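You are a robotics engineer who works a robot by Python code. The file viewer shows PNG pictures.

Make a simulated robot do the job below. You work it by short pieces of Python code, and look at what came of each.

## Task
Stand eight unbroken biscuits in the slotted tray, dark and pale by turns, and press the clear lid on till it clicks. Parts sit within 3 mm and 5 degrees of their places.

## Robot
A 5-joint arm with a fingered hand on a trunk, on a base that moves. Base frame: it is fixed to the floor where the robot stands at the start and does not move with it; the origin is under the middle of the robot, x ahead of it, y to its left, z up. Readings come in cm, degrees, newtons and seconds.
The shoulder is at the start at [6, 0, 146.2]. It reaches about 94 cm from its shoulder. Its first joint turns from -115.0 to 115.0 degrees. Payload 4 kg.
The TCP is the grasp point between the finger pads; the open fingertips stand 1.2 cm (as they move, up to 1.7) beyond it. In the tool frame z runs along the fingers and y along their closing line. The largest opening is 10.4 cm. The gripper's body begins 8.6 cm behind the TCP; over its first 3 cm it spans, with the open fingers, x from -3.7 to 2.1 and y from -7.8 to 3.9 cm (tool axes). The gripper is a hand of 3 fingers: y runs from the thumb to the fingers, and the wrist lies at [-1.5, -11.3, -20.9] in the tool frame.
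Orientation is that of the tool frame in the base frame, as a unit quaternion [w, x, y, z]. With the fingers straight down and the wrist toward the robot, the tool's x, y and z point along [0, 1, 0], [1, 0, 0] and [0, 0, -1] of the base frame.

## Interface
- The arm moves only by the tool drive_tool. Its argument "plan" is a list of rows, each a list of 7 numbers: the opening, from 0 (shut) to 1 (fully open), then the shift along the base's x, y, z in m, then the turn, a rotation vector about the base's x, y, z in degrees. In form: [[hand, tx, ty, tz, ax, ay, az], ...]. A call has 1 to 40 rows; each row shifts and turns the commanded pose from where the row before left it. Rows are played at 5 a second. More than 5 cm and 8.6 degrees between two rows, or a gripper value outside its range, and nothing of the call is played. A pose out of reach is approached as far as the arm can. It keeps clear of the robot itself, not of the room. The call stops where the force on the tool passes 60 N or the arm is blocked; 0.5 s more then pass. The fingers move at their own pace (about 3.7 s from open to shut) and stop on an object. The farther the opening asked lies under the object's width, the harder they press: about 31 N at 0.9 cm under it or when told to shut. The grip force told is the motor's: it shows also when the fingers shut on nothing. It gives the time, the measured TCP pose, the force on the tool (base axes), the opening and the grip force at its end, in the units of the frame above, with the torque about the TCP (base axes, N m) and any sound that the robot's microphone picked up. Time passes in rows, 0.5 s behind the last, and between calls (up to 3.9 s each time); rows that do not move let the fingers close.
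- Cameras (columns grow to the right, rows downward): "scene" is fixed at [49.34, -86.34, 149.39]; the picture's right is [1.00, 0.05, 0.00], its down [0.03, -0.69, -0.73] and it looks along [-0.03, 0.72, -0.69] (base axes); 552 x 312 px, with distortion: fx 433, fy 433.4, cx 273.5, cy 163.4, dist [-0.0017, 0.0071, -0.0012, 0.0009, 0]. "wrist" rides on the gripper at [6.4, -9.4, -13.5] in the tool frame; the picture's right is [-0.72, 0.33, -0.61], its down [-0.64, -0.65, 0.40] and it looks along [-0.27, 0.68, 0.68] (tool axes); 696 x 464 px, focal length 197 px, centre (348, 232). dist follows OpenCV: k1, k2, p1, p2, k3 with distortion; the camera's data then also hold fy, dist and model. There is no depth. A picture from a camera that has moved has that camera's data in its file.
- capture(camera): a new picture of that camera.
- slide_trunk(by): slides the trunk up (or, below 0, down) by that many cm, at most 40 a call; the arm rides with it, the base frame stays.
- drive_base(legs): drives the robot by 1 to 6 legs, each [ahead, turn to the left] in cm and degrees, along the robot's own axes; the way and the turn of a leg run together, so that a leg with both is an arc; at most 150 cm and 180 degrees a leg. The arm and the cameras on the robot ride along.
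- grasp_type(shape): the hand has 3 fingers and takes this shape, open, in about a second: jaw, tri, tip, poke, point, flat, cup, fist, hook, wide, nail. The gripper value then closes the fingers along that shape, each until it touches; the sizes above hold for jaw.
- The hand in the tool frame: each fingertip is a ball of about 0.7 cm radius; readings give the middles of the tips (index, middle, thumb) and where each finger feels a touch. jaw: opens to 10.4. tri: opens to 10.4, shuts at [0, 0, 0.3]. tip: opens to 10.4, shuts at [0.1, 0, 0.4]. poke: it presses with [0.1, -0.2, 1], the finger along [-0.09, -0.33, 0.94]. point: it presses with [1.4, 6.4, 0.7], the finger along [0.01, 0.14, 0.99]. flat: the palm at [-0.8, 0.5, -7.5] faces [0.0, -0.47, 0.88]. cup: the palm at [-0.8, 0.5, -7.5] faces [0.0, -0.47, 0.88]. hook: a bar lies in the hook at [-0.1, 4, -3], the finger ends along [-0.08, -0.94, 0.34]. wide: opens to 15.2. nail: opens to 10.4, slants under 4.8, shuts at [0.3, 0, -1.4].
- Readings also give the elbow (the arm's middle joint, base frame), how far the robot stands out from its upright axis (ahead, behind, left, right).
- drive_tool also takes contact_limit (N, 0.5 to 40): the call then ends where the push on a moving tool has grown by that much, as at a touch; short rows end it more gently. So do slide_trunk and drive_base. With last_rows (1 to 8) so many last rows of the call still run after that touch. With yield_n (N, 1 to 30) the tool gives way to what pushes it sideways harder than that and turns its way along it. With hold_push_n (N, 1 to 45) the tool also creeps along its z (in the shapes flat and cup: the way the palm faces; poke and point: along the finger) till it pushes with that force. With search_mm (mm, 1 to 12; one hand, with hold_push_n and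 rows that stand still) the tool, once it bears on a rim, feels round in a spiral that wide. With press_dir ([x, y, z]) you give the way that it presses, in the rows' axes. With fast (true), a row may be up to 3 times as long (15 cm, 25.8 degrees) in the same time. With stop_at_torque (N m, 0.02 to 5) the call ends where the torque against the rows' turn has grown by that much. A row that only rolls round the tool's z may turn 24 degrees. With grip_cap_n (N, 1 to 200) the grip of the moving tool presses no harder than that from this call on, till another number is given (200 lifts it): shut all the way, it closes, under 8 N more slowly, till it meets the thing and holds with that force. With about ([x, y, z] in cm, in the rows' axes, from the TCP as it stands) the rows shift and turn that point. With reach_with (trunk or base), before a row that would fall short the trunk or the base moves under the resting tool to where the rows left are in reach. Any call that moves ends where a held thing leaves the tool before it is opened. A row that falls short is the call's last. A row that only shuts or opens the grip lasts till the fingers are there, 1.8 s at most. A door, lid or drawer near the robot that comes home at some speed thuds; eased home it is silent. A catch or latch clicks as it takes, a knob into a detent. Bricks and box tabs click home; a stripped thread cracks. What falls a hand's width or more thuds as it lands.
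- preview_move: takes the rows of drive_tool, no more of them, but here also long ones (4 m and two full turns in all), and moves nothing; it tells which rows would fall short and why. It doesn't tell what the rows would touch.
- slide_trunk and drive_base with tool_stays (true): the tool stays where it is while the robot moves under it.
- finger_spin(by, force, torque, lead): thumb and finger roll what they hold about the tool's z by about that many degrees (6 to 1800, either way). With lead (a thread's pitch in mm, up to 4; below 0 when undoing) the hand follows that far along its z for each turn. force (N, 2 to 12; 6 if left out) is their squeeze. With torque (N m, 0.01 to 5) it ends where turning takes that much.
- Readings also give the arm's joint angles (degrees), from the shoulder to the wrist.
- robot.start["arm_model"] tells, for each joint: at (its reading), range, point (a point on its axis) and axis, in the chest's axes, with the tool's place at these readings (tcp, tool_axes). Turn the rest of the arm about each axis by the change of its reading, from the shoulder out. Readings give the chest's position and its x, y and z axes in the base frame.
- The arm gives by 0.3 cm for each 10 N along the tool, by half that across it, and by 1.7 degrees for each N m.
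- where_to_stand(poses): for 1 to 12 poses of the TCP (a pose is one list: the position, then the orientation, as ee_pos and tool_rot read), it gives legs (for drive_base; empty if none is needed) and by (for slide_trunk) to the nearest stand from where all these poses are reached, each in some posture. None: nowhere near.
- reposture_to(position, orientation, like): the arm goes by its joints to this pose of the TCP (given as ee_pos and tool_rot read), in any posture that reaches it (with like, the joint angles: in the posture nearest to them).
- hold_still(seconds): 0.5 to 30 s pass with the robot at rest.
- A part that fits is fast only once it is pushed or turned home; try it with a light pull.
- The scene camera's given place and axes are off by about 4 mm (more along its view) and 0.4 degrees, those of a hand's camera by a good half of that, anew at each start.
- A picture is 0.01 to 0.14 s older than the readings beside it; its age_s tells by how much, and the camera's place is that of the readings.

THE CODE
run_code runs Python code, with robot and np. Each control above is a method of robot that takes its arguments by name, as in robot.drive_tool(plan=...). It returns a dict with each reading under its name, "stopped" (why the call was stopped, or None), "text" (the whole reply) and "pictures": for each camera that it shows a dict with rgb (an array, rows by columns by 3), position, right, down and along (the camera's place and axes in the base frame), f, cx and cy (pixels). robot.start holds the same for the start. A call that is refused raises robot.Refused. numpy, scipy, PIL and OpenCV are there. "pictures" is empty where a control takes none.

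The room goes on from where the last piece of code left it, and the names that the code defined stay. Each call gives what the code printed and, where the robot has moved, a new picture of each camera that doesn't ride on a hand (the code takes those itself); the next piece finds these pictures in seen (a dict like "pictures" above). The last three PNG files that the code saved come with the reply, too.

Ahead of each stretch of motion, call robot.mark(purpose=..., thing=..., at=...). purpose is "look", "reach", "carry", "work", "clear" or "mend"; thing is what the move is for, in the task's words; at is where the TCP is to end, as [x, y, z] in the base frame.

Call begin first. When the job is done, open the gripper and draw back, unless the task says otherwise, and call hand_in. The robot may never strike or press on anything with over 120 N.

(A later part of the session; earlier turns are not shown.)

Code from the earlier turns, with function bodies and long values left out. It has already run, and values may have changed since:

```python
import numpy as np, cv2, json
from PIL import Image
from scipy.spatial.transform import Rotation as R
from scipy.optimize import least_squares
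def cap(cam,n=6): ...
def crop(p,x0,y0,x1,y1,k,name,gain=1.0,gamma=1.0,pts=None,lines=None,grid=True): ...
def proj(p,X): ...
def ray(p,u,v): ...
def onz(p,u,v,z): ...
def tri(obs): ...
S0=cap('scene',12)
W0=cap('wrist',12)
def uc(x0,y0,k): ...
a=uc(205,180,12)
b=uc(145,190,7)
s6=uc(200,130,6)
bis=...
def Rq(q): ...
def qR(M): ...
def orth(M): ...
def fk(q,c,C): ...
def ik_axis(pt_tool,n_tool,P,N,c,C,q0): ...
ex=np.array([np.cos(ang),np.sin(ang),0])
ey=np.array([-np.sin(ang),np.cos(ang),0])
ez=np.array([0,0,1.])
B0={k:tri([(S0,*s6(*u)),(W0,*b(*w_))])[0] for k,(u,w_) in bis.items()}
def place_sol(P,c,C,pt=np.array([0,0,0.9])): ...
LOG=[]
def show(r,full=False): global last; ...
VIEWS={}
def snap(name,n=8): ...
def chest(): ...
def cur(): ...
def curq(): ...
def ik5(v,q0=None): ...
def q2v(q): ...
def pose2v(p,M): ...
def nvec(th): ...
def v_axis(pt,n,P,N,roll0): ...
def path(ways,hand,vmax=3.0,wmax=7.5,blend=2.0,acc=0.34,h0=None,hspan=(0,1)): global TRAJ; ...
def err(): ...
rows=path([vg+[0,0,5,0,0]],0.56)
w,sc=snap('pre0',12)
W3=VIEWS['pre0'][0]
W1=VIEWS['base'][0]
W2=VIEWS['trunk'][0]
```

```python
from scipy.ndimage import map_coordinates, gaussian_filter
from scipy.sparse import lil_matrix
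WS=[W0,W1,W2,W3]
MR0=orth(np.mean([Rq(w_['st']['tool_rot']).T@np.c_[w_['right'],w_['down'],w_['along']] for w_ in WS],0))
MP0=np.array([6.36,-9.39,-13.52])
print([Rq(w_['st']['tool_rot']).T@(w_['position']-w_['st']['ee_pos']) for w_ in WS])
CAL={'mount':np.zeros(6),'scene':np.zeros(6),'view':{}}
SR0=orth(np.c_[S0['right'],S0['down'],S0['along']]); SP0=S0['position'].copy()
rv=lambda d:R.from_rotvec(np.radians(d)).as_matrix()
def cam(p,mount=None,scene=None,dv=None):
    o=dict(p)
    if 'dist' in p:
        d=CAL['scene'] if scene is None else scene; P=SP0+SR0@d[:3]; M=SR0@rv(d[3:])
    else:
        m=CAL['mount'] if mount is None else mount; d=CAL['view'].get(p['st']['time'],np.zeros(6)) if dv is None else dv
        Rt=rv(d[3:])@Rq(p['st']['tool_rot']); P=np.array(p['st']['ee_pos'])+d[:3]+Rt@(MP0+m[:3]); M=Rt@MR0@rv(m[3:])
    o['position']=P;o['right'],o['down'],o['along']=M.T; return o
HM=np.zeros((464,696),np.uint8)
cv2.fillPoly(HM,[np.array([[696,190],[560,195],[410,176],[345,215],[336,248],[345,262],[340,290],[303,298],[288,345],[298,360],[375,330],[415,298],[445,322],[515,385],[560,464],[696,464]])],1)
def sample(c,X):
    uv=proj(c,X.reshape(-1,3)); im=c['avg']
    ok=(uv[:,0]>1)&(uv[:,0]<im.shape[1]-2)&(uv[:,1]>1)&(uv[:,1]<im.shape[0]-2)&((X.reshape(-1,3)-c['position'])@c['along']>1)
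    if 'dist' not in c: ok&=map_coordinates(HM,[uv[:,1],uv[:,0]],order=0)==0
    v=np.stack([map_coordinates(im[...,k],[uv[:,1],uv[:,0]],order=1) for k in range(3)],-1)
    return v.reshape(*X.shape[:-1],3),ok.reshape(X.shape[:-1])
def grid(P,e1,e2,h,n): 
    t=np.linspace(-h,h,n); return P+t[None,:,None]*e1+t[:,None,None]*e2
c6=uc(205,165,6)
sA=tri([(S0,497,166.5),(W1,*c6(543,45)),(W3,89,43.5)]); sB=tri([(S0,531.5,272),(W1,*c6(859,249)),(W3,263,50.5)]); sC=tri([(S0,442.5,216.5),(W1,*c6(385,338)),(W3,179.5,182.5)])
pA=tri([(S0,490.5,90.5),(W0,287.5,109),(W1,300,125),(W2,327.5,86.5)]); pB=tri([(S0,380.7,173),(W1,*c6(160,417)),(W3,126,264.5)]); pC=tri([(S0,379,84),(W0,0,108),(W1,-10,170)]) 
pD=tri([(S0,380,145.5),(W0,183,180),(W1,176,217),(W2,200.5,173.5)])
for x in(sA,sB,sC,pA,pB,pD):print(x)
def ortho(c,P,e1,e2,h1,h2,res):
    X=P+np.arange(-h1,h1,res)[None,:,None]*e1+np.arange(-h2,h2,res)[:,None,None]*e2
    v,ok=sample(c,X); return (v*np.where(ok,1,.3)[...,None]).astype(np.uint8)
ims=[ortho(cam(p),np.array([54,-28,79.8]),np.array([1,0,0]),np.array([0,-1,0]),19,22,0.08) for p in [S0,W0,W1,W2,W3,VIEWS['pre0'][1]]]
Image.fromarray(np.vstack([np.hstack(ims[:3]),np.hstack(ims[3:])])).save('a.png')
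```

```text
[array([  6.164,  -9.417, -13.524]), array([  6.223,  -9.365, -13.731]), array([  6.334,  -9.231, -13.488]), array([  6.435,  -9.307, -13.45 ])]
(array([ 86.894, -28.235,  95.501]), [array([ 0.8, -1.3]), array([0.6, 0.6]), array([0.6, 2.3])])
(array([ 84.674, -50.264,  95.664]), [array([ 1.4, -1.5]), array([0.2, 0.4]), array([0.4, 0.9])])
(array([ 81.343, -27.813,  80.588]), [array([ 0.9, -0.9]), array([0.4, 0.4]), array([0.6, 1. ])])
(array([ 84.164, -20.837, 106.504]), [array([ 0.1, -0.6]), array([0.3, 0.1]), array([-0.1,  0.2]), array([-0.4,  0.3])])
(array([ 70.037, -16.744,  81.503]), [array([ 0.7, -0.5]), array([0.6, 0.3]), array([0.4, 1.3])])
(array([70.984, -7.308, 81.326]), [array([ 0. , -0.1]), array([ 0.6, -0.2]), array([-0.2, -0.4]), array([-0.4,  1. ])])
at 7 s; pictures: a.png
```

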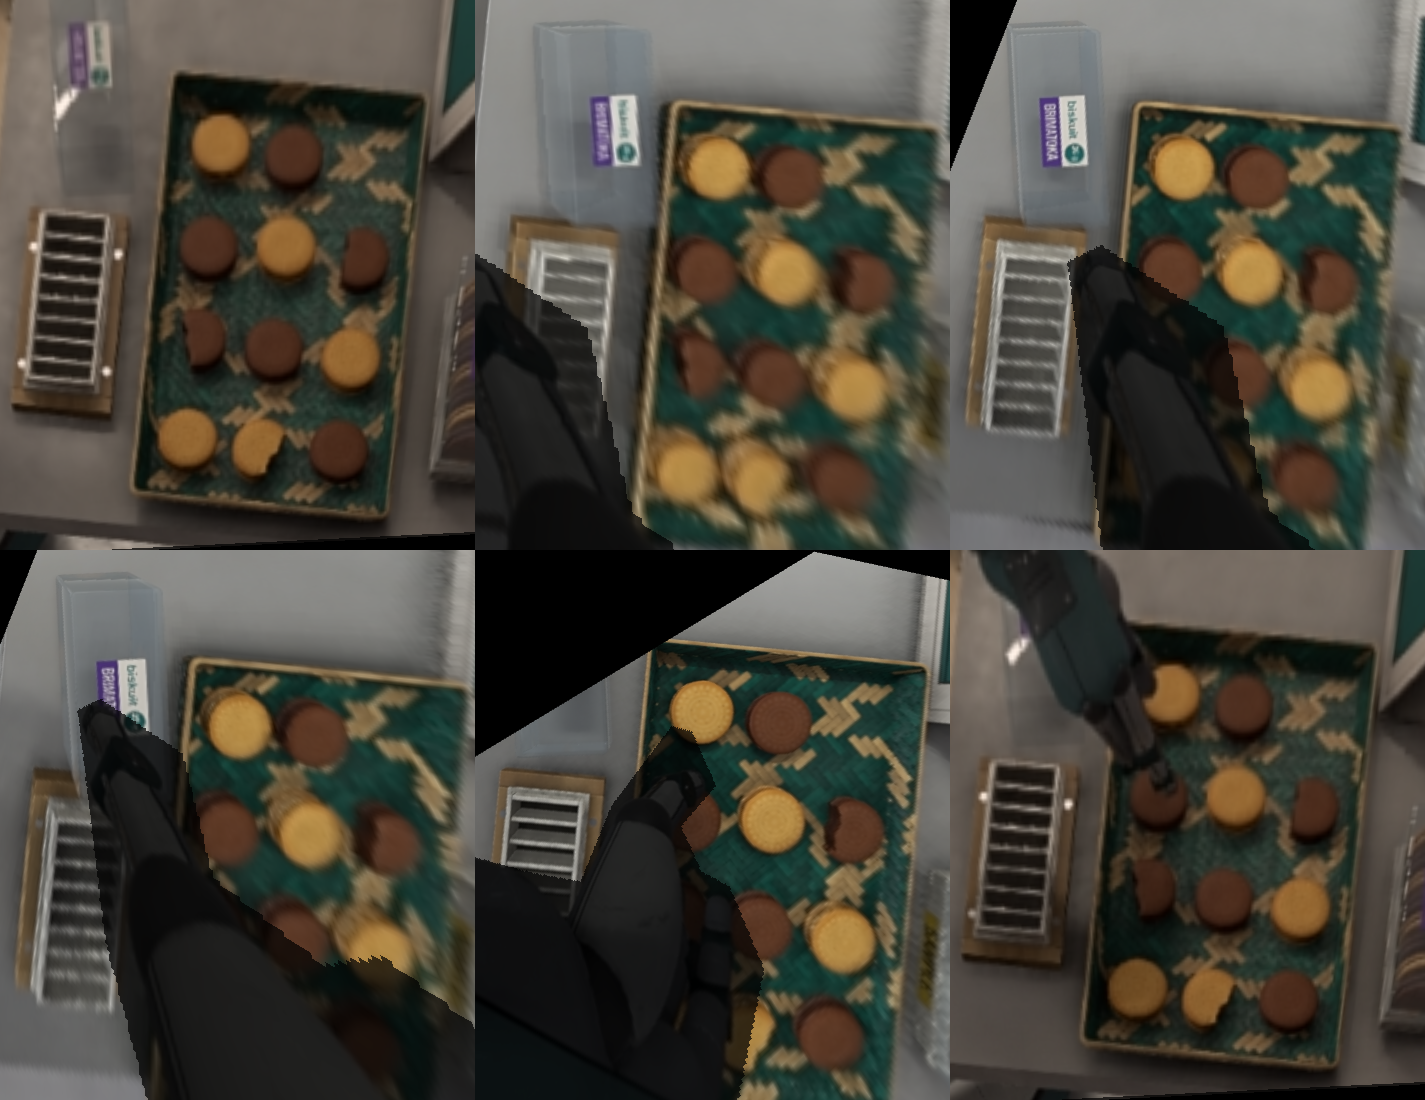

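```python
BIS={k:v[:2].copy() for k,v in B0.items()}
for k,u in {'C1':(940,482),'C2':(566,618),'C3':(722,850)}.items(): BIS[k]=onz(S0,*s6(*u),81.0)[:2]
GONE={}
ZF=79.8
bk=[onz(S0,*s6(*u),81.45)[:2] for u in [(524,184),(1048,234),(1074,1028),(386,940)]]; BKC=np.mean(bk,0); print(bk)
def vis_floor(c,X):
    ok=np.ones(X.shape[:-1],bool); d=c['position']-X; d=d/d[...,2:3]
    for k,b_ in BIS.items():
        if GONE.get(k,1e9)<=c['st']['time']: continue
        for h in(0,.6,1.3): ok&=np.linalg.norm((X+d*h)[...,:2]-b_,axis=-1)>2.55
    Y=(X+d*1.8)[...,:2]-BKC
    ok&=(abs(Y@ex[:2])<9.3)&(abs(Y@ey[:2])<15.3)
    Y=X[...,:2]-BKC
    ok&=(abs(Y@ex[:2])<8.9)&(abs(Y@ey[:2])<14.8)
    return ok
def plane(A,B,C):
    e1=(B-A)/np.linalg.norm(B-A); n=np.cross(e1,C-A); n/=np.linalg.norm(n); return e1,np.cross(n,e1)
FE=[]
for i in np.arange(-7.5,8,2.5):
    for j in np.arange(-13,14,2.6): FE.append(dict(X=np.r_[BKC,ZF]+i*ex+j*ey,e=(ex,ey),h=1.5,kind='floor'))
e1,e2=plane(sA[0],sB[0],sC[0])
for i in(3,7,11,15,19):
    for j in(3.2,8,11): FE.append(dict(X=sA[0]+i*e1+j*e2,e=(e1,e2),h=2.0,kind='sign'))
e1,e2=plane(pB[0],pD[0],pA[0])
for i in np.arange(1,40,4.5):
    for j in np.arange(2,27,4.0): FE.append(dict(X=pB[0]+i*e1+j*e2,e=(e1,e2),h=2.2,kind='poster'))
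for y in(-13.6,-15.8): FE.append(dict(X=np.array([42.63,y,83.78]),e=(ex,ey),h=1.2,kind='label'))
def match(f,cams,rng=0.6):
    n=25; h=f['h']; res=2*h/(n-1); m=int(np.ceil(rng/res))+1
    X=grid(f['X'],*f['e'],h+m*res,n+2*m); P={}
    for i,c in cams.items():
        v,ok=sample(c,X)
        if f['kind']=='floor': ok&=vis_floor(c,X)
        if ok[m:-m,m:-m].mean()<(0.45 if f['kind']=='floor' else 0.95): continue
        uv=proj(c,np.array([f['X'],f['X']+f['e'][0],f['X']+f['e'][1]])); sv=np.linalg.svd(uv[1:]-uv[0])[1]
        if sv[1]<1.8: continue
        P[i]=(v[...,0]*.6+v[...,1]*.4 if f['kind']!='floor' else v[...,0],ok,sv[1])
    if len(P)<2: return {}
    ref=max(P,key=lambda i:P[i][2]); out={ref:proj(cams[ref],f['X'])[0]}
    for i in P:
        if i==ref: continue
        sg=0.55*np.sqrt(max(1/P[i][2]**2-1/P[ref][2]**2,0))/res
        A=gaussian_filter(P[ref][0],max(sg,.01))[m:-m,m:-m]; ok=P[ref][1][m:-m,m:-m]&P[i][1][m:-m,m:-m]
        if ok.mean()<.35 or A[ok].std()<12: continue
        gy,gx=np.gradient(A); ev=np.linalg.eigvalsh(np.cov(np.c_[gx[ok],gy[ok]].T))
        if ev[0]<0.2*ev[1]: continue
        a_=A[ok]-A[ok].mean(); a_/=np.linalg.norm(a_)
        Wn=np.lib.stride_tricks.sliding_window_view(P[i][0],(n,n))[:,:,ok]; Wn=Wn-Wn.mean(-1,keepdims=True)
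        N=Wn@a_/(np.linalg.norm(Wn,axis=-1)+1e-9)
        y,x=np.unravel_index(N.argmax(),N.shape)
        if N.max()<0.85 or min(y,x)==0 or max(y,x)==2*m: continue
        g=np.array([N[y,x+1]-N[y,x-1],N[y+1,x]-N[y-1,x]])/2; hxy=(N[y+1,x+1]+N[y-1,x-1]-N[y+1,x-1]-N[y-1,x+1])/4
        H=np.array([[N[y,x+1]+N[y,x-1]-2*N[y,x],hxy],[hxy,N[y+1,x]+N[y-1,x]-2*N[y,x]]]); d=-np.linalg.solve(H,g)
        if abs(d).max()>1: continue
        out[i]=proj(cams[i],f['X']+(x-m+d[0])*res*f['e'][0]+(y-m+d[1])*res*f['e'][1])[0]
    return out if len(out)>1 else {}
def BA(views,rng=0.6,verbose=True):
    cams={i:cam(p) for i,p in enumerate(views)}
    F=[(f,o) for f in FE for o in [match(f,cams,rng)] if len(o)>=3]
    nv=len(views)-1; nc=12+6*nv+1
    x0=np.r_[CAL['mount'],CAL['scene'],np.concatenate([CAL['view'].get(p['st']['time'],np.zeros(6)) for p in views[1:]]),ZF,np.concatenate([f['X'] for f,o in F])]
    idx={i:np.array([k for k,(f,o) in enumerate(F) if i in o],int) for i in cams}; obs={i:np.array([F[k][1][i] for k in idx[i]]).reshape(-1,2) for i in cams}
    fl=np.array([k for k,(f,o) in enumerate(F) if f['kind']=='floor'])
    sg=np.r_[[.22]*3,[.22]*3,.4,.4,.7,[.4]*3,([.04]*3+[.09]*3)*nv]
    def res(x,raw=False):
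        X=x[nc:].reshape(-1,3); out=[]
        for i,p in enumerate(views):
            c=cam(p,x[:6],x[6:12],x[6+6*i:12+6*i]); e=(proj(c,X[idx[i]])-obs[i])
            if not raw:
                e=e/0.2; n=np.linalg.norm(e,axis=1,keepdims=True)+1e-9; e=e*np.sqrt(4*np.log1p(n*n/4))/n
            out.append(e.ravel())
        if raw: return out
        return np.r_[np.concatenate(out),(X[fl,2]-x[nc-1])/0.02,x[:nc-1]/sg]
    def jac(x):
        r0=res(x); Jm=np.zeros((len(r0),len(x)))
        for j in range(nc): d=x.copy(); d[j]+=1e-5; Jm[:,j]=(res(d)-r0)/1e-5
        own=np.r_[np.concatenate([np.repeat(idx[i],2) for i in cams]),fl]
        for a_ in range(3):
            d=x.copy(); d[nc+a_::3]+=1e-5; g=(res(d)-r0)/1e-5; Jm[np.arange(len(own)),nc+3*own+a_]=g[:len(own)]
        return Jm
    r=least_squares(res,x0,jac,max_nfev=40); x=r.x
    sd=np.sqrt(np.diag(np.linalg.inv(r.jac.T@r.jac)))
    CAL['mount']=x[:6];CAL['scene']=x[6:12]
    for i,p in enumerate(views[1:]): CAL['view'][p['st']['time']]=x[12+6*i:18+6*i]
    for (f,o),X in zip(F,x[nc:].reshape(-1,3)): f['X']=X
    for f in FE:
        if f['kind']=='floor': f['X'][2]=x[nc-1]
    if verbose:
        print('n',len(F),'floor',len(fl),[(len(e)//2,round(float(np.median(abs(e))),2)) for e in res(x,True) if len(e)])
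        print('mount',x[:6],sd[:6]);print('scene',x[6:12],sd[6:12]);print('ZF',x[nc-1],sd[nc-1]);print(x[12:nc-1].reshape(-1,6))
    return x[nc-1]
VS=[S0,W0,W1,W2,W3]
for rg in(0.8,0.5,0.4): ZF=BA(VS,rg)
```

```text
[array([ 48.943, -13.682]), array([ 68.631, -15.491]), array([ 65.47 , -48.081]), array([ 45.729, -46.227])]
n 51 floor 12 [(44, 0.04), (49, 0.03), (51, 0.04), (45, 0.04), (23, 0.03)]
mount [-0.242  0.101  0.01  -0.297  0.181  0.183] [0.103 0.104 0.187 0.113 0.098 0.113]
scene [ 0.314 -0.327  0.442 -0.102 -0.212  0.288] [0.269 0.224 0.254 0.118 0.165 0.125]
ZF 80.40496660699255 0.14476289501407236
[[ 0.01  -0.015 -0.025  0.031  0.05  -0.025]
 [-0.048 -0.026  0.04   0.026 -0.033 -0.066]
 [ 0.026  0.04  -0.     0.031 -0.033  0.026]
 [ 0.009 -0.003 -0.016 -0.047  0.038  0.023]]
n 54 floor 11 [(44, 0.02), (50, 0.03), (54, 0.03), (49, 0.03), (23, 0.03)]
mount [-0.274  0.11   0.026 -0.233  0.173  0.113] [0.101 0.105 0.187 0.113 0.097 0.111]
scene [ 0.36  -0.437  0.456 -0.188 -0.255  0.231] [0.264 0.219 0.249 0.114 0.16  0.127]
ZF 80.40623385228825 0.14404114260296533
[[ 0.014 -0.023 -0.012  0.014  0.073 -0.027]
 [-0.049 -0.017  0.029  0.005 -0.027 -0.072]
 [ 0.019  0.039  0.001  0.023 -0.027  0.014]
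 [ 0.013 -0.004 -0.02  -0.044 -0.021  0.026]]
n 54 floor 11 [(44, 0.02), (50, 0.03), (54, 0.02), (49, 0.03), (23, 0.03)]
mount [-0.272  0.112  0.025 -0.238  0.174  0.117] [0.101 0.105 0.187 0.113 0.097 0.111]
scene [ 0.356 -0.435  0.451 -0.187 -0.252  0.236] [0.264 0.219 0.249 0.114 0.16  0.127]
ZF 80.4061780312398 0.14403441733333291
[[ 0.013 -0.024 -0.011  0.017  0.074 -0.026]
 [-0.048 -0.016  0.028  0.003 -0.028 -0.076]
 [ 0.019  0.039  0.001  0.024 -0.028  0.014]
 [ 0.012 -0.004 -0.02  -0.043 -0.02   0.027]]
at 7 s; pictures: none, as the robot has not moved
```

```python
w3b=uc(190,200,6); w3c=uc(205,130,9); w3a=uc(360,280,8); w1a=uc(195,335,8); w2b=uc(320,305,12)
cS,cW0,cW1,cW2,cW3=[cam(p) for p in VS]
ex3={'P1':w3b(477,932),'D1':w3b(251,645),'P2':w3b(599,361),'D2':w3b(851,533),'D3':w3b(871,160),'P3':w3c(905,676),'D4':w3c(1184,517)}
for k,(u,w_) in bis.items():
    print(k,tri([(cS,*s6(*u)),(cW0,*b(*w_))]+([(cW3,*ex3[k])] if k in ex3 else [])))
print('pin +y-x',tri([(cS,*a(333,278)),(cW1,*w1a(924,564)),(cW2,*w2b(455,820)),(cW3,*w3a(791,808))]))
print('pin +y+x',tri([(cS,*a(711,317)),(cW3,*w3a(264,386))]))
print('pin -y-x',tri([(cS,*a(211,704)),(cW1,*w1a(1261,467)),(cW2,*w2b(901,733))]))
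print('top+y-x',tri([(cS,*a(388,163)),(cW1,*w1a(869,503)),(cW2,*w2b(385,695)),(cW3,*w3a(722,905))]))
print('top+y+x',tri([(cS,*a(677,190)),(cW1,*w1a(820,188)),(cW3,*w3a(285,545))]))
print('top-y+x',tri([(cS,*a(546,790)),(cW1,*w1a(1251,155)),(cW2,*w2b(818,268))]))
print('top-y-x',tri([(cS,*a(229,760)),(cW1,*w1a(1330,391)),(cW2,*w2b(995,622))]))
print('fl+y-x',tri([(cW1,*w1a(827,556)),(cW2,*w2b(318,787)),(cW3,*w3a(727,984))]))
print('fl+y+x',tri([(cW1,*w1a(777,180)),(cW3,*w3a(214,560))]))
print('fl-y-x',tri([(cS,*a(203,795)),(cW1,*w1a(1338,420)),(cW2,*w2b(997,680))]))
print('board bottom',tri([(cW0,*b(888,950)),(cW1,*w1a(750,670)),(cW2,*w2b(205,968))]))
print('board top',tri([(cS,*a(340,146)),(cW1,*w1a(776,657)),(cW2,*w2b(273,945)),(cW3,*w3a(757,1167))]))
```

```text
P1 (array([ 52.425, -18.932,  81.382]), [array([-0.2,  0.2]), array([ 0.3, -0. ]), array([-1. ,  0.5])])
D1 (array([ 58.189, -19.738,  81.29 ]), [array([-0. ,  0.3]), array([ 0.5, -0. ]), array([-1.3,  1.1])])
D2 (array([ 51.553, -26.815,  81.346]), [array([0.3, 0.1]), array([ 0.4, -0.2]), array([-0. ,  1.2])])
P2 (array([ 57.581, -26.919,  81.339]), [array([0.1, 0.1]), array([ 0.3, -0.2]), array([-0. ,  0.8])])
D3 (array([ 56.616, -34.774,  81.355]), [array([-0.1,  0.1]), array([ 0.3, -0.2]), array([-0.2,  0.6])])
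P3 (array([ 62.63 , -35.641,  81.366]), [array([ 0.2, -0.1]), array([ 0.3, -0.1]), array([-0.1,  0.7])])
P4 (array([ 49.913, -41.759,  81.32 ]), [array([ 0., -0.]), array([0., 0.])])
D4 (array([ 61.732, -42.688,  81.376]), [array([ 0.4, -0.2]), array([ 0.4, -0.1]), array([-0. ,  0.8])])
pin +y-x (array([ 37.71 , -26.483,  81.047]), [array([-0.3, -0.1]), array([-0.1,  0. ]), array([ 0.1, -0. ]), array([-0.9, -0.6])])
pin +y+x (array([ 44.382, -27.159,  81.099]), [array([-0.2, -0. ]), array([-0.3, -0.2])])
pin -y-x (array([ 36.84 , -35.679,  81.081]), [array([-0.2, -0. ]), array([-0. , -0.2]), array([-0.1,  0. ])])
top+y-x (array([ 38.673, -24.766,  82.161]), [array([ 0.2, -0.1]), array([0.1, 0. ]), array([0.2, 0.6]), array([-0.3, -0.2])])
top+y+x (array([ 43.692, -25.237,  82.208]), [array([-0.1, -0.1]), array([-0. ,  0.1]), array([-0.3, -0.3])])
top-y+x (array([ 42.455, -37.94 ,  82.227]), [array([-0.5,  0. ]), array([-0.1, -0.4]), array([-0.2, -0. ])])
top-y-x (array([ 37.441, -37.514,  82.139]), [array([-0.3, -0. ]), array([ 0. , -0.3]), array([-0.2, -0. ])])
fl+y-x (array([ 38.278, -24.3  ,  81.434]), [array([0.3, 0.3]), array([0.9, 0.1]), array([-1.9,  0.4])])
fl+y+x (array([ 44.196, -24.844,  81.589]), [array([0.2, 0.1]), array([-0.3,  0.1])])
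fl-y-x (array([ 36.959, -37.869,  81.642]), [array([-0.7,  0.1]), array([-0.5, -0.2]), array([ 0. , -0.6])])
board bottom (array([ 37.518, -23.508,  79.914]), [array([-0.1,  0.1]), array([-0.1, -0.1]), array([ 0.2, -0.2])])
board top (array([ 37.406, -23.321,  80.943]), [array([-0.5, -0. ]), array([ 0.1, -0. ]), array([-0.4, -0.8]), array([-0.3, -0.2])])
at 7 s; pictures: none, as the robot has not moved
```

```python
from scipy.spatial import ConvexHull
def sil(c,P,n,r,t,rr=0.15,N=48):
    """support points of a rounded disc's outline in N image directions"""
    e1=np.cross(n,[1,0.1,0.05]); e1/=np.linalg.norm(e1); e2=np.cross(n,e1); A=np.linspace(0,2*np.pi,240,endpoint=False)
    ring=np.cos(A)[:,None]*e1+np.sin(A)[:,None]*e2
    X=np.concatenate([P+ring*(r-rr+rr*np.cos(b_))+sg*n*(t/2-rr+rr*np.sin(b_)) for sg in(-1,1) for b_ in np.linspace(0,np.pi/2,5)])
    uv=proj(c,X); D=np.c_[np.cos(np.arange(N)*2*np.pi/N),np.sin(np.arange(N)*2*np.pi/N)]
    return uv[(uv@D.T).argmax(0)],D
def prof(im,uv,D,w=2.5,st=0.1):
    t=np.arange(-w,w+1e-6,st); Q=uv[:,None]+D[:,None]*t[None,:,None]
    return t,np.stack([map_coordinates(im[...,k],[Q[...,1],Q[...,0]],order=3,mode='nearest') for k in range(3)],-1)
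def bis_edges(c,P,n,r,t):
    uv,D=sil(c,P,n,r,t); tt,V=prof(c['avg'],uv,D,3.0); out=[]
    for i in range(len(uv)):
        v=V[i]; o=v[-5:].mean(0); inn=v[:5].mean(0)
        if not(o[1]>o[0]*1.25 and inn[0]>inn[1]*1.12): continue
        g=-np.gradient(v[:,0]); g[:12]=0; j=g.argmax()
        if 13<j<len(tt)-8: out.append((i,uv[i]@D[i]+tt[j]))
    return out
names=list(B0); x=np.r_[2.2,80.3,81.45,np.concatenate([BIS[k]+[-.2,-.2] for k in names])]
CV=[cam(p) for p in VS]
for it in range(3):
    E=[(ci,j,np.array(e)) for ci,c in enumerate(CV) for j,k in enumerate(names) for e in [bis_edges(c,np.r_[x[3+2*j:5+2*j],(x[1]+x[2])/2],ez,x[0],x[2]-x[1])] if len(e)>3]
    def res(x):
        o=[]
        for ci,j,e in E:
            uv,D=sil(CV[ci],np.r_[x[3+2*j:5+2*j],(x[1]+x[2])/2],ez,x[0],x[2]-x[1]); i=e[:,0].astype(int); o.append((uv[i]*D[i]).sum(1)-e[:,1])
        return np.concatenate(o)
    r=least_squares(res,x,loss='cauchy',f_scale=.25,max_nfev=15); x=r.x; print(x[:3],np.median(abs(r.fun)),len(r.fun))
for j,k in enumerate(names): BIS[k]=x[3+2*j:5+2*j]; print(k,BIS[k])
xb=x
L=lambda c:[np.vstack([u,u[:1]]) for k in names for u in [sil(c,np.r_[BIS[k],(x[1]+x[2])/2],ez,x[0],x[2]-x[1])[0]]]
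crop(W3,255,170,365,290,9,'a.png',gain=1.3,gamma=0.8,lines=L(cW3))
crop(S0,270,160,380,295,8,'b.png',gain=1.6,gamma=0.7,lines=L(cS))
# tray ribs
def tax(y): a_=np.radians(y); return np.array([np.cos(a_),np.sin(a_),0]),np.array([-np.sin(a_),np.cos(a_),0])
def tray_pts(x):
    cx,cy,yaw,pit,zd,hw,zw=x; e1,e2=tax(yaw); P=[];T=[]
    for i in range(1,8):
        for u in np.linspace(-1.8,1.8,13): P.append([cx,cy,zd]+e1*u+e2*(i-4)*pit);T.append(e1)
    for sg in(-1,1):
        for u in np.arange(8)-3.5:
            for du in(-.2,0,.2): P.append([cx,cy,zw]+e1*sg*hw+e2*(u+du)*pit);T.append(e2)
    return np.array(P),np.array(T)
def fit_tray(cams,x,free=None):
    x=np.array(x,float); free=list(range(7)) if free is None else free
    for it in range(3):
        P,T=tray_pts(x); E=[]
        for c in cams:
            uv=proj(c,P); d=proj(c,P+T*.1)-uv; d/=np.linalg.norm(d,axis=1,keepdims=True); D=np.c_[-d[:,1],d[:,0]]
            tt,V=prof(gaussian_filter(c['avg'],(.6,.6,0)),uv,D,2.0,.05); V=V.mean(-1); j=V.argmax(1)
            ok=(j>3)&(j<len(tt)-4)&(V.max(1)-np.maximum(V[:,0],V[:,-1])>12)&sample(c,P)[1]
            E.append((ok,D[ok],((uv*D).sum(1)+tt[j])[ok]))
        def res(y,raw=False):
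            z=x.copy(); z[free]=y; P,_=tray_pts(z); o=[(proj(c,P[ok])*D).sum(1)-o_ for c,(ok,D,o_) in zip(cams,E)]
            return o if raw else np.concatenate(o)
        r=least_squares(res,x[free],loss='cauchy',f_scale=.2); x[free]=r.x
    print('tray',x,[(len(o),round(float(np.median(abs(o))),2)) for o in res(r.x,True) if len(o)]); return x
XT=fit_tray([cS,cW1,cW2,cW3],[40.56,-31.36,-5.4,1.6,82.1,2.5,82.2])
crop(W3,360,280,480,435,8,'c.png',gain=1.4,gamma=0.8,pts=proj(cW3,tray_pts(XT)[0]))
```

```text
[ 2.305 80.512 81.531] 0.1780166856684957 736
[ 2.311 80.507 81.531] 0.1756878663085999 779
[ 2.311 80.51  81.532] 0.1959716276086283 783
P1 [ 52.414 -18.967]
D1 [ 58.175 -19.787]
D2 [ 51.529 -26.877]
P2 [ 57.562 -26.928]
D3 [ 56.718 -34.812]
P3 [ 62.622 -35.647]
P4 [ 49.889 -41.854]
D4 [ 61.705 -42.823]
tray [ 40.559 -31.389  -5.648   1.591  82.011   2.588  82.006] [(135, 0.1), (136, 0.1), (104, 0.13), (40, 0.15)]
at 7 s; pictures: a.png, b.png, c.png
```

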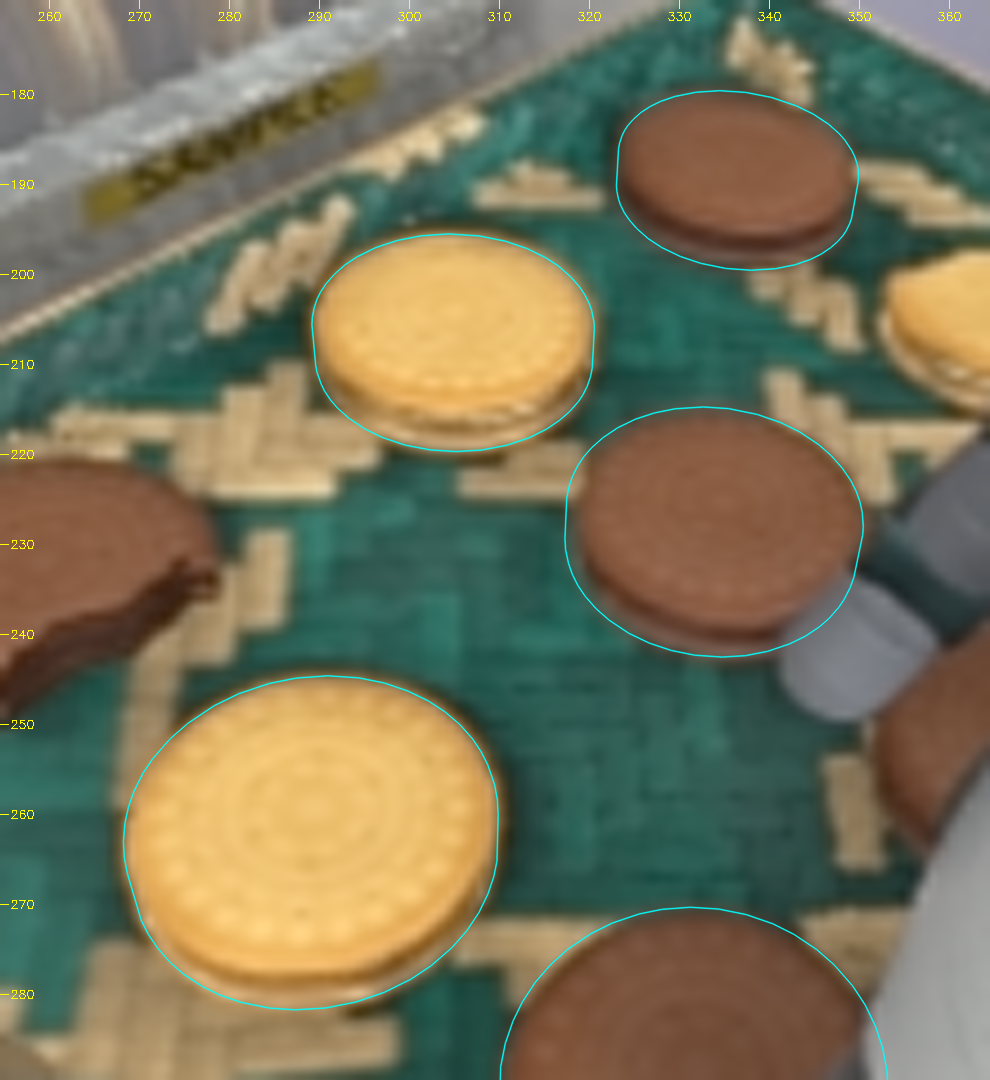

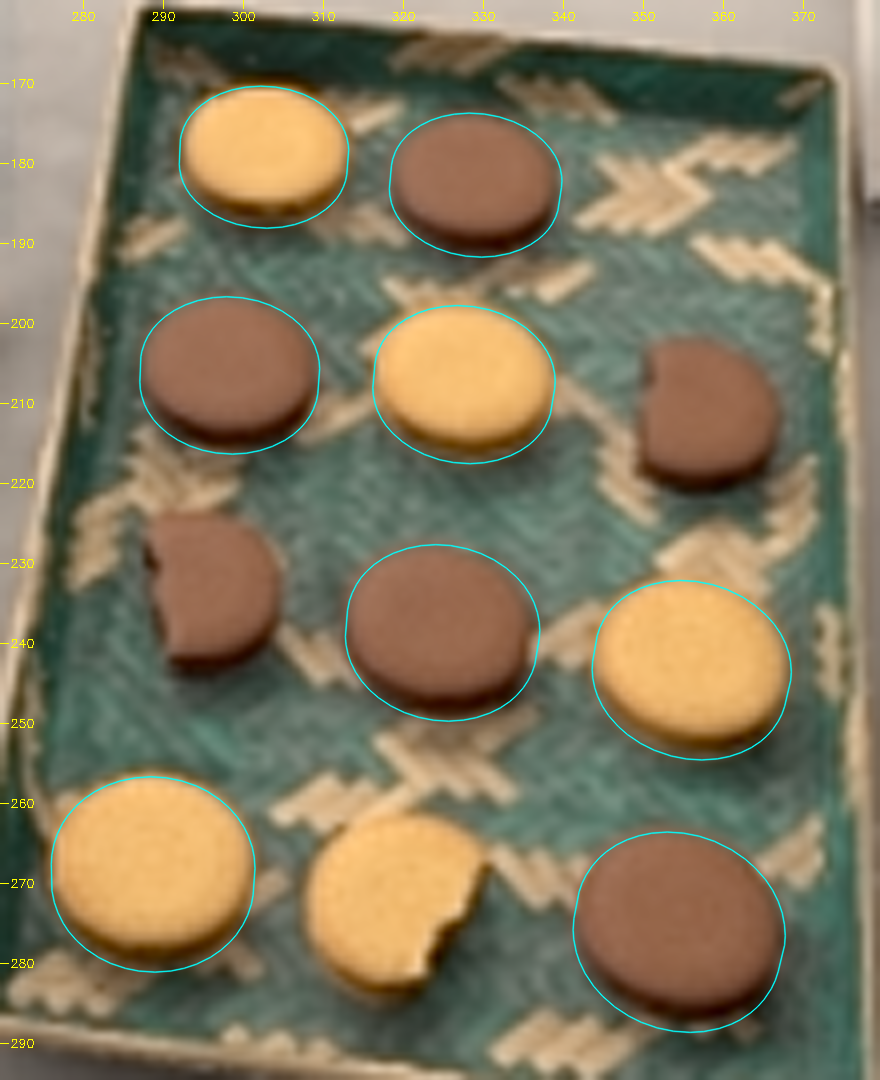

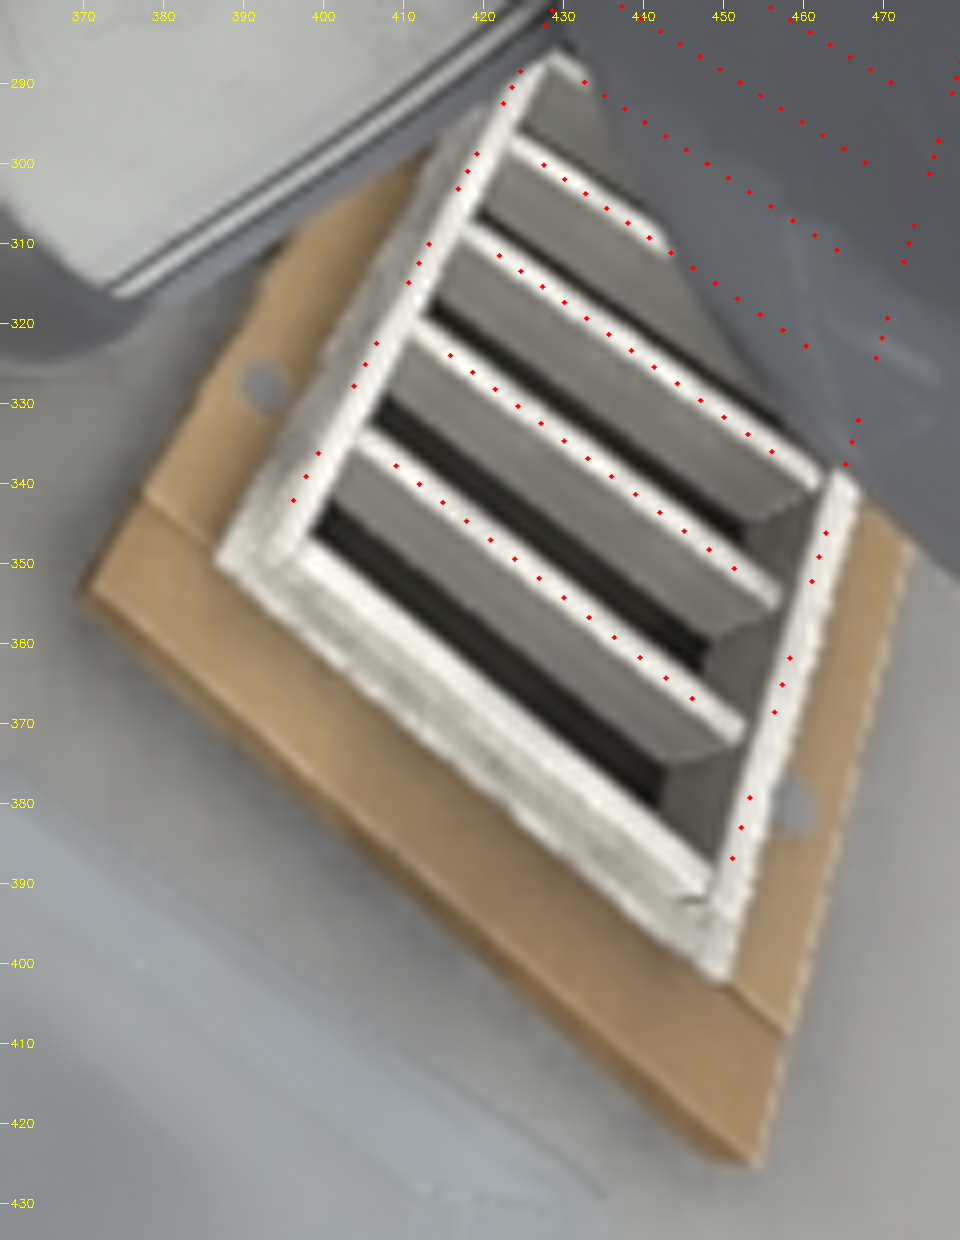

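```python
ex,ey=tax(XT[2]); TC=np.r_[XT[:2],0]
def onpl(c,u,v,P,n):
    d=ray(c,u,v); return c['position']+d*((P-c['position'])@n)/(d@n)
loc=lambda X:np.array([(X-TC)@ex,(X-TC)@ey,X[2]])
for u,i in(((665,765),3),((702,652),2),((742,535),1),((338,497),3),((742,735),3),((735,742),3)): print(loc(onpl(cW3,*w3a(*u),TC+ey*(i*1.591+.13),ey)))
for u in((709,876),(313,525),(746,718),(372,428),(357,452)): print('top',loc(onz(cW3,*w3a(*u),82.2)),loc(onz(cW3,*w3a(*u),82.01)))
Y=np.arange(0.8,7.5,.02); v,_=sample(cW3,TC+[0,0,82.01]+Y[:,None,None]*ey+np.linspace(-1,1,20)[None,:,None]*ex); v=v.mean((1,2))
g=np.gradient(v); from scipy.signal import find_peaks
print([(round(Y[i],2),round(g[i])) for i in find_peaks(abs(g),height=4,distance=4)[0]])
def ball(c,P,r=0.7):
    d=P-c['position']; d/=np.linalg.norm(d); e1=np.cross(d,ez); e1/=np.linalg.norm(e1); e2=np.cross(d,e1); A=np.linspace(0,2*np.pi,40)
    return proj(c,P+r*(np.cos(A)[:,None]*e1+np.sin(A)[:,None]*e2))
p,M=cur(); tips=[p+M@np.array(t) for t in([0.1,3.6,.33],[0.04,-3.62,.27])]
crop(W3,290,200,400,335,8,'a.png',gain=1.5,gamma=0.8,lines=[ball(cW3,t) for t in tips])
S3=VIEWS['pre0'][1]
crop(S3,265,150,325,220,14,'b.png',gain=2,gamma=0.7,lines=[ball(cS,t) for t in tips])
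S2=VIEWS['trunk'][1]; p,M=np.array(S2['st']['ee_pos']),Rq(S2['st']['tool_rot']); tips=[p+M@np.array(t) for t in([0.1,5.88,.33],[0.04,-5.97,.2])]
crop(S2,200,60,300,145,11,'c.png',gain=2,gamma=0.7,lines=[ball(cS,t) for t in tips])
```

```text
[-2.292  4.903 80.544]
[-2.43   3.312 80.174]
[-2.422  1.721 80.256]
[ 1.972  4.903 80.641]
[-2.232  4.903 82.325]
[-2.28   4.903 82.094]
top [-2.357  6.273 82.2  ] [-2.433  6.194 82.01 ]
top [ 2.317  6.049 82.2  ] [ 2.288  5.968 82.01 ]
top [-2.272  4.658 82.2  ] [-2.348  4.562 82.01 ]
top [ 2.232  4.681 82.2  ] [ 2.202  4.586 82.01 ]
top [ 2.257  5.034 82.2  ] [ 2.227  4.942 82.01 ]
[(np.float64(1.12), -5), (np.float64(1.36), 13), (np.float64(1.7), -10), (np.float64(2.62), -6), (np.float64(2.98), 14), (np.float64(3.3), -11), (np.float64(4.1), -6), (np.float64(4.58), 15), (np.float64(4.9), -12), (np.float64(5.58), -7), (np.float64(6.1), 17), (np.float64(6.42), -5), (np.float64(7.02), -10)]
at 7 s; pictures: a.png, b.png, c.png
```

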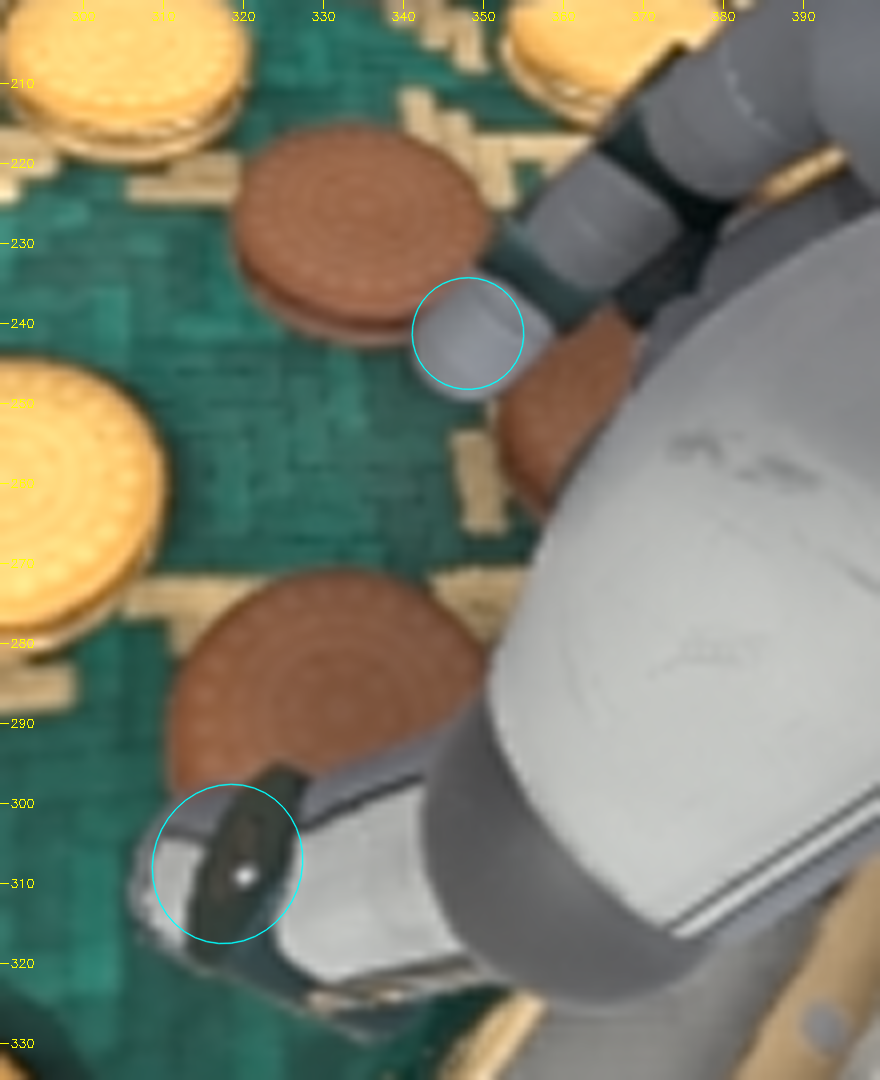

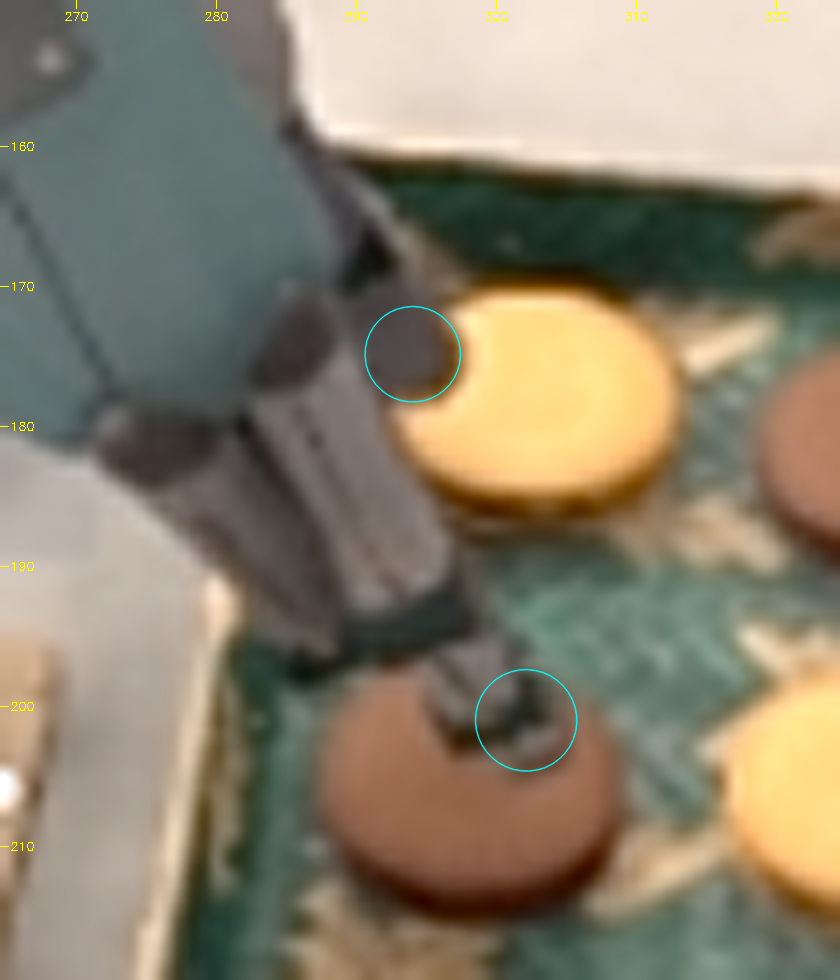

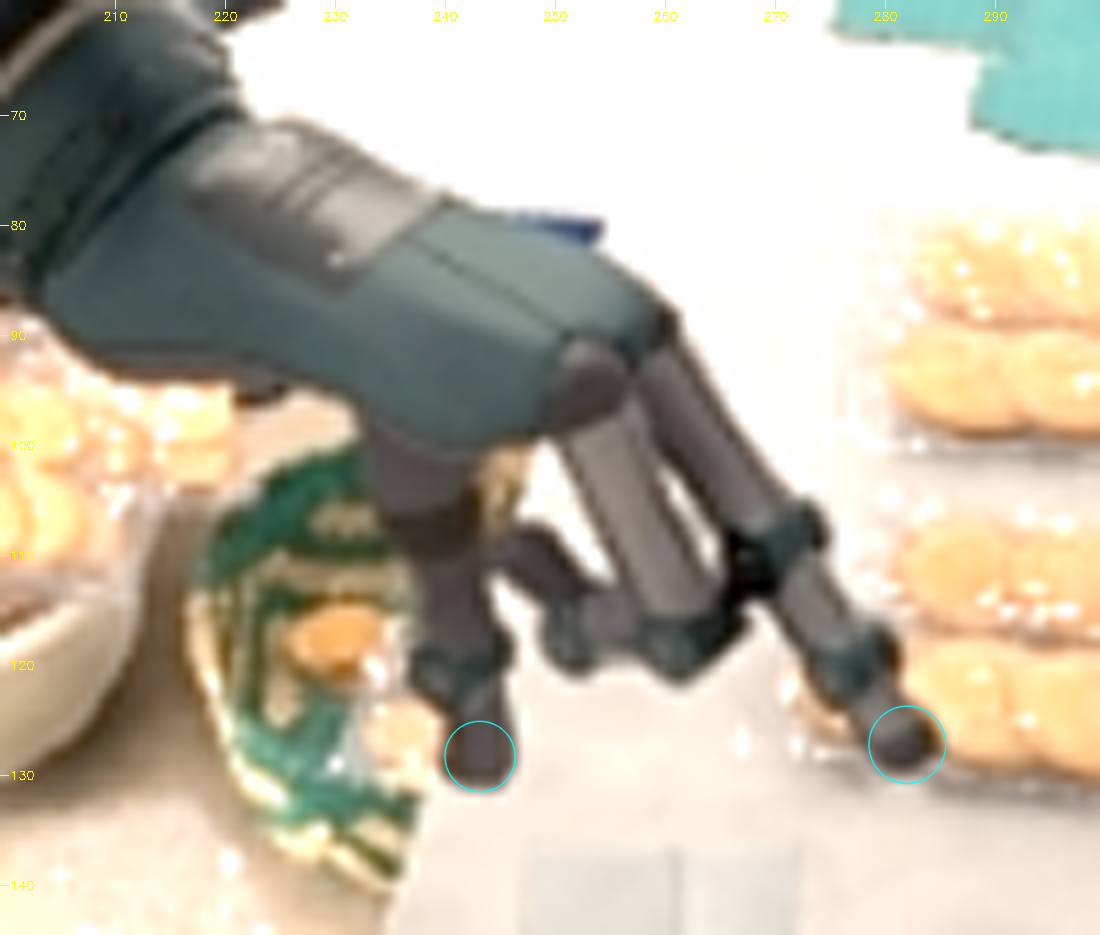

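```python
r=robot.preview_move(plan=[[0.56,0,0,0,0,0,0]]); print({k:v for k,v in r.items() if k!='pictures'})
p,M=cur(); print([p+M@np.array(t) for t in LOG[-1]['fingertips']])
v,M_,q=TRAJ[-1]; print([v[:3]+M_@np.array(t) for t in LOG[-1]['fingertips']])
w=cap('wrist',6); print(w['position'],W3['position'],w['along'],W3['along'])
g=lambda im:im[40:400,100:290].mean(-1).astype(np.float32)
print(cv2.phaseCorrelate(g(w['avg']),g(W3['avg'])))
print(fk(curq(),*chest())[0],p, pose2v(p,M), v)
```

```text
{'stopped': None, 'text': 'every row is in reach\nfingertips at the last pose, as now bent (base frame): [[52.8, -29.0, 85.9], [48.6, -25.8, 89.8], [51.2, -21.8, 86.0]]', 'every row is in reach': '', 'fingertips at the last pose, as now bent (base frame)': [[52.8, -29.0, 85.9], [48.6, -25.8, 89.8], [51.2, -21.8, 86.0]]}
[array([ 52.028, -29.908,  86.098]), array([ 47.718, -26.772,  89.884]), array([ 50.466, -22.787,  86.149])]
[array([ 52.126, -30.21 ,  86.077]), array([ 47.82 , -27.045,  89.843]), array([ 50.593, -23.083,  86.104])]
[ 47.45 -17.76 101.22] [ 47.45 -17.76 101.22] [ 0.276 -0.636 -0.721] [ 0.276 -0.636 -0.721]
((-0.0020525972278164772, 0.0017492958426430505), 0.9967525002029207)
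[ 51.179 -26.447  86.075] [ 51.09 -26.43  86.37] [ 51.09  -26.43   86.37  132.201  45.124] [ 51.202 -26.727  86.337 131.99   45.137]
at 7 s; pictures: scene
```

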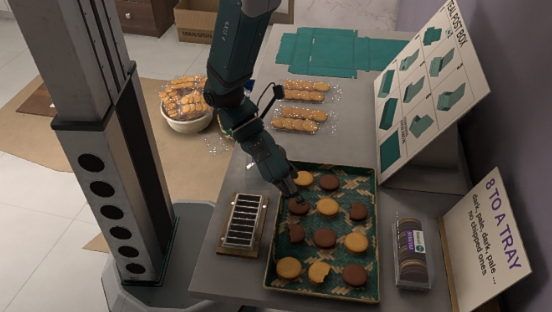

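```python
PTB=np.array([0.05,0,0.33]); PIT=1.595
def slotP(i,z): return TC+ey*(i-3.5)*PIT+[0,0,z]
TH=[place_sol(slotP(i,83.0),*chest(),pt=PTB)[0][5] for i in range(8)]; print(np.round(TH,1))
def wvec(th): return np.array([np.sin(np.radians(th)),0,np.cos(np.radians(th))])
def grasp_v(k,th,z,up=0.15): return v_axis(PTB+up*wvec(th),nvec(th),np.r_[BIS[k],z],ez,45)
vg=grasp_v('D2',TH[0],81.6); print(vg)
robot.mark(purpose='reach',thing='dark biscuit',at=[float(vg[0]),float(vg[1]),81.45])
show(robot.drive_tool(plan=path([vg],0.56,vmax=1.8))); err()
w,sc=snap('low0',10); c=cam(w)
p,M=cur(); tips=[p+M@np.array(t) for t in([0.1,3.6,.33],[0.04,-3.62,.27])]; print(tips)
crop(w,260,190,400,335,7,'a.png',gain=1.5,gamma=0.8,lines=[ball(c,t) for t in tips]+L(c))
crop(sc,260,160,340,245,11,'b.png',gain=2,gamma=0.7,lines=[ball(cS,t) for t in tips])
```

```text
[60.8 56.4 52.5 48.9 45.5 42.3 39.3 36.3]
[ 51.185 -26.966  81.864 133.543  41.929]
{'stopped': None, 'time': 8.4, 'ee_pos': [51.29, -26.79, 81.91], 'tool_rot': [-0.034, 0.96, 0.122, 0.251], 'force': [-0.1, -0.2, 0.0], 'opening': 5.7, 'finger_force': 0.1, 'fingertips': [[-0.01, 3.6, 0.3], [-1.0, -0.42, -4.76], [0.04, -3.69, 0.3]]} []
  off [0.105 0.176 0.046] [ 0.255 -0.064  0.069] trunk [-87.5, 11.5] tilt [0.0, -0.0165, 0.9999]
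[array([ 52.435, -30.211,  81.657]), array([ 50.542, -23.243,  81.709])]
at 8 s; pictures: scene, a.png, b.png
```

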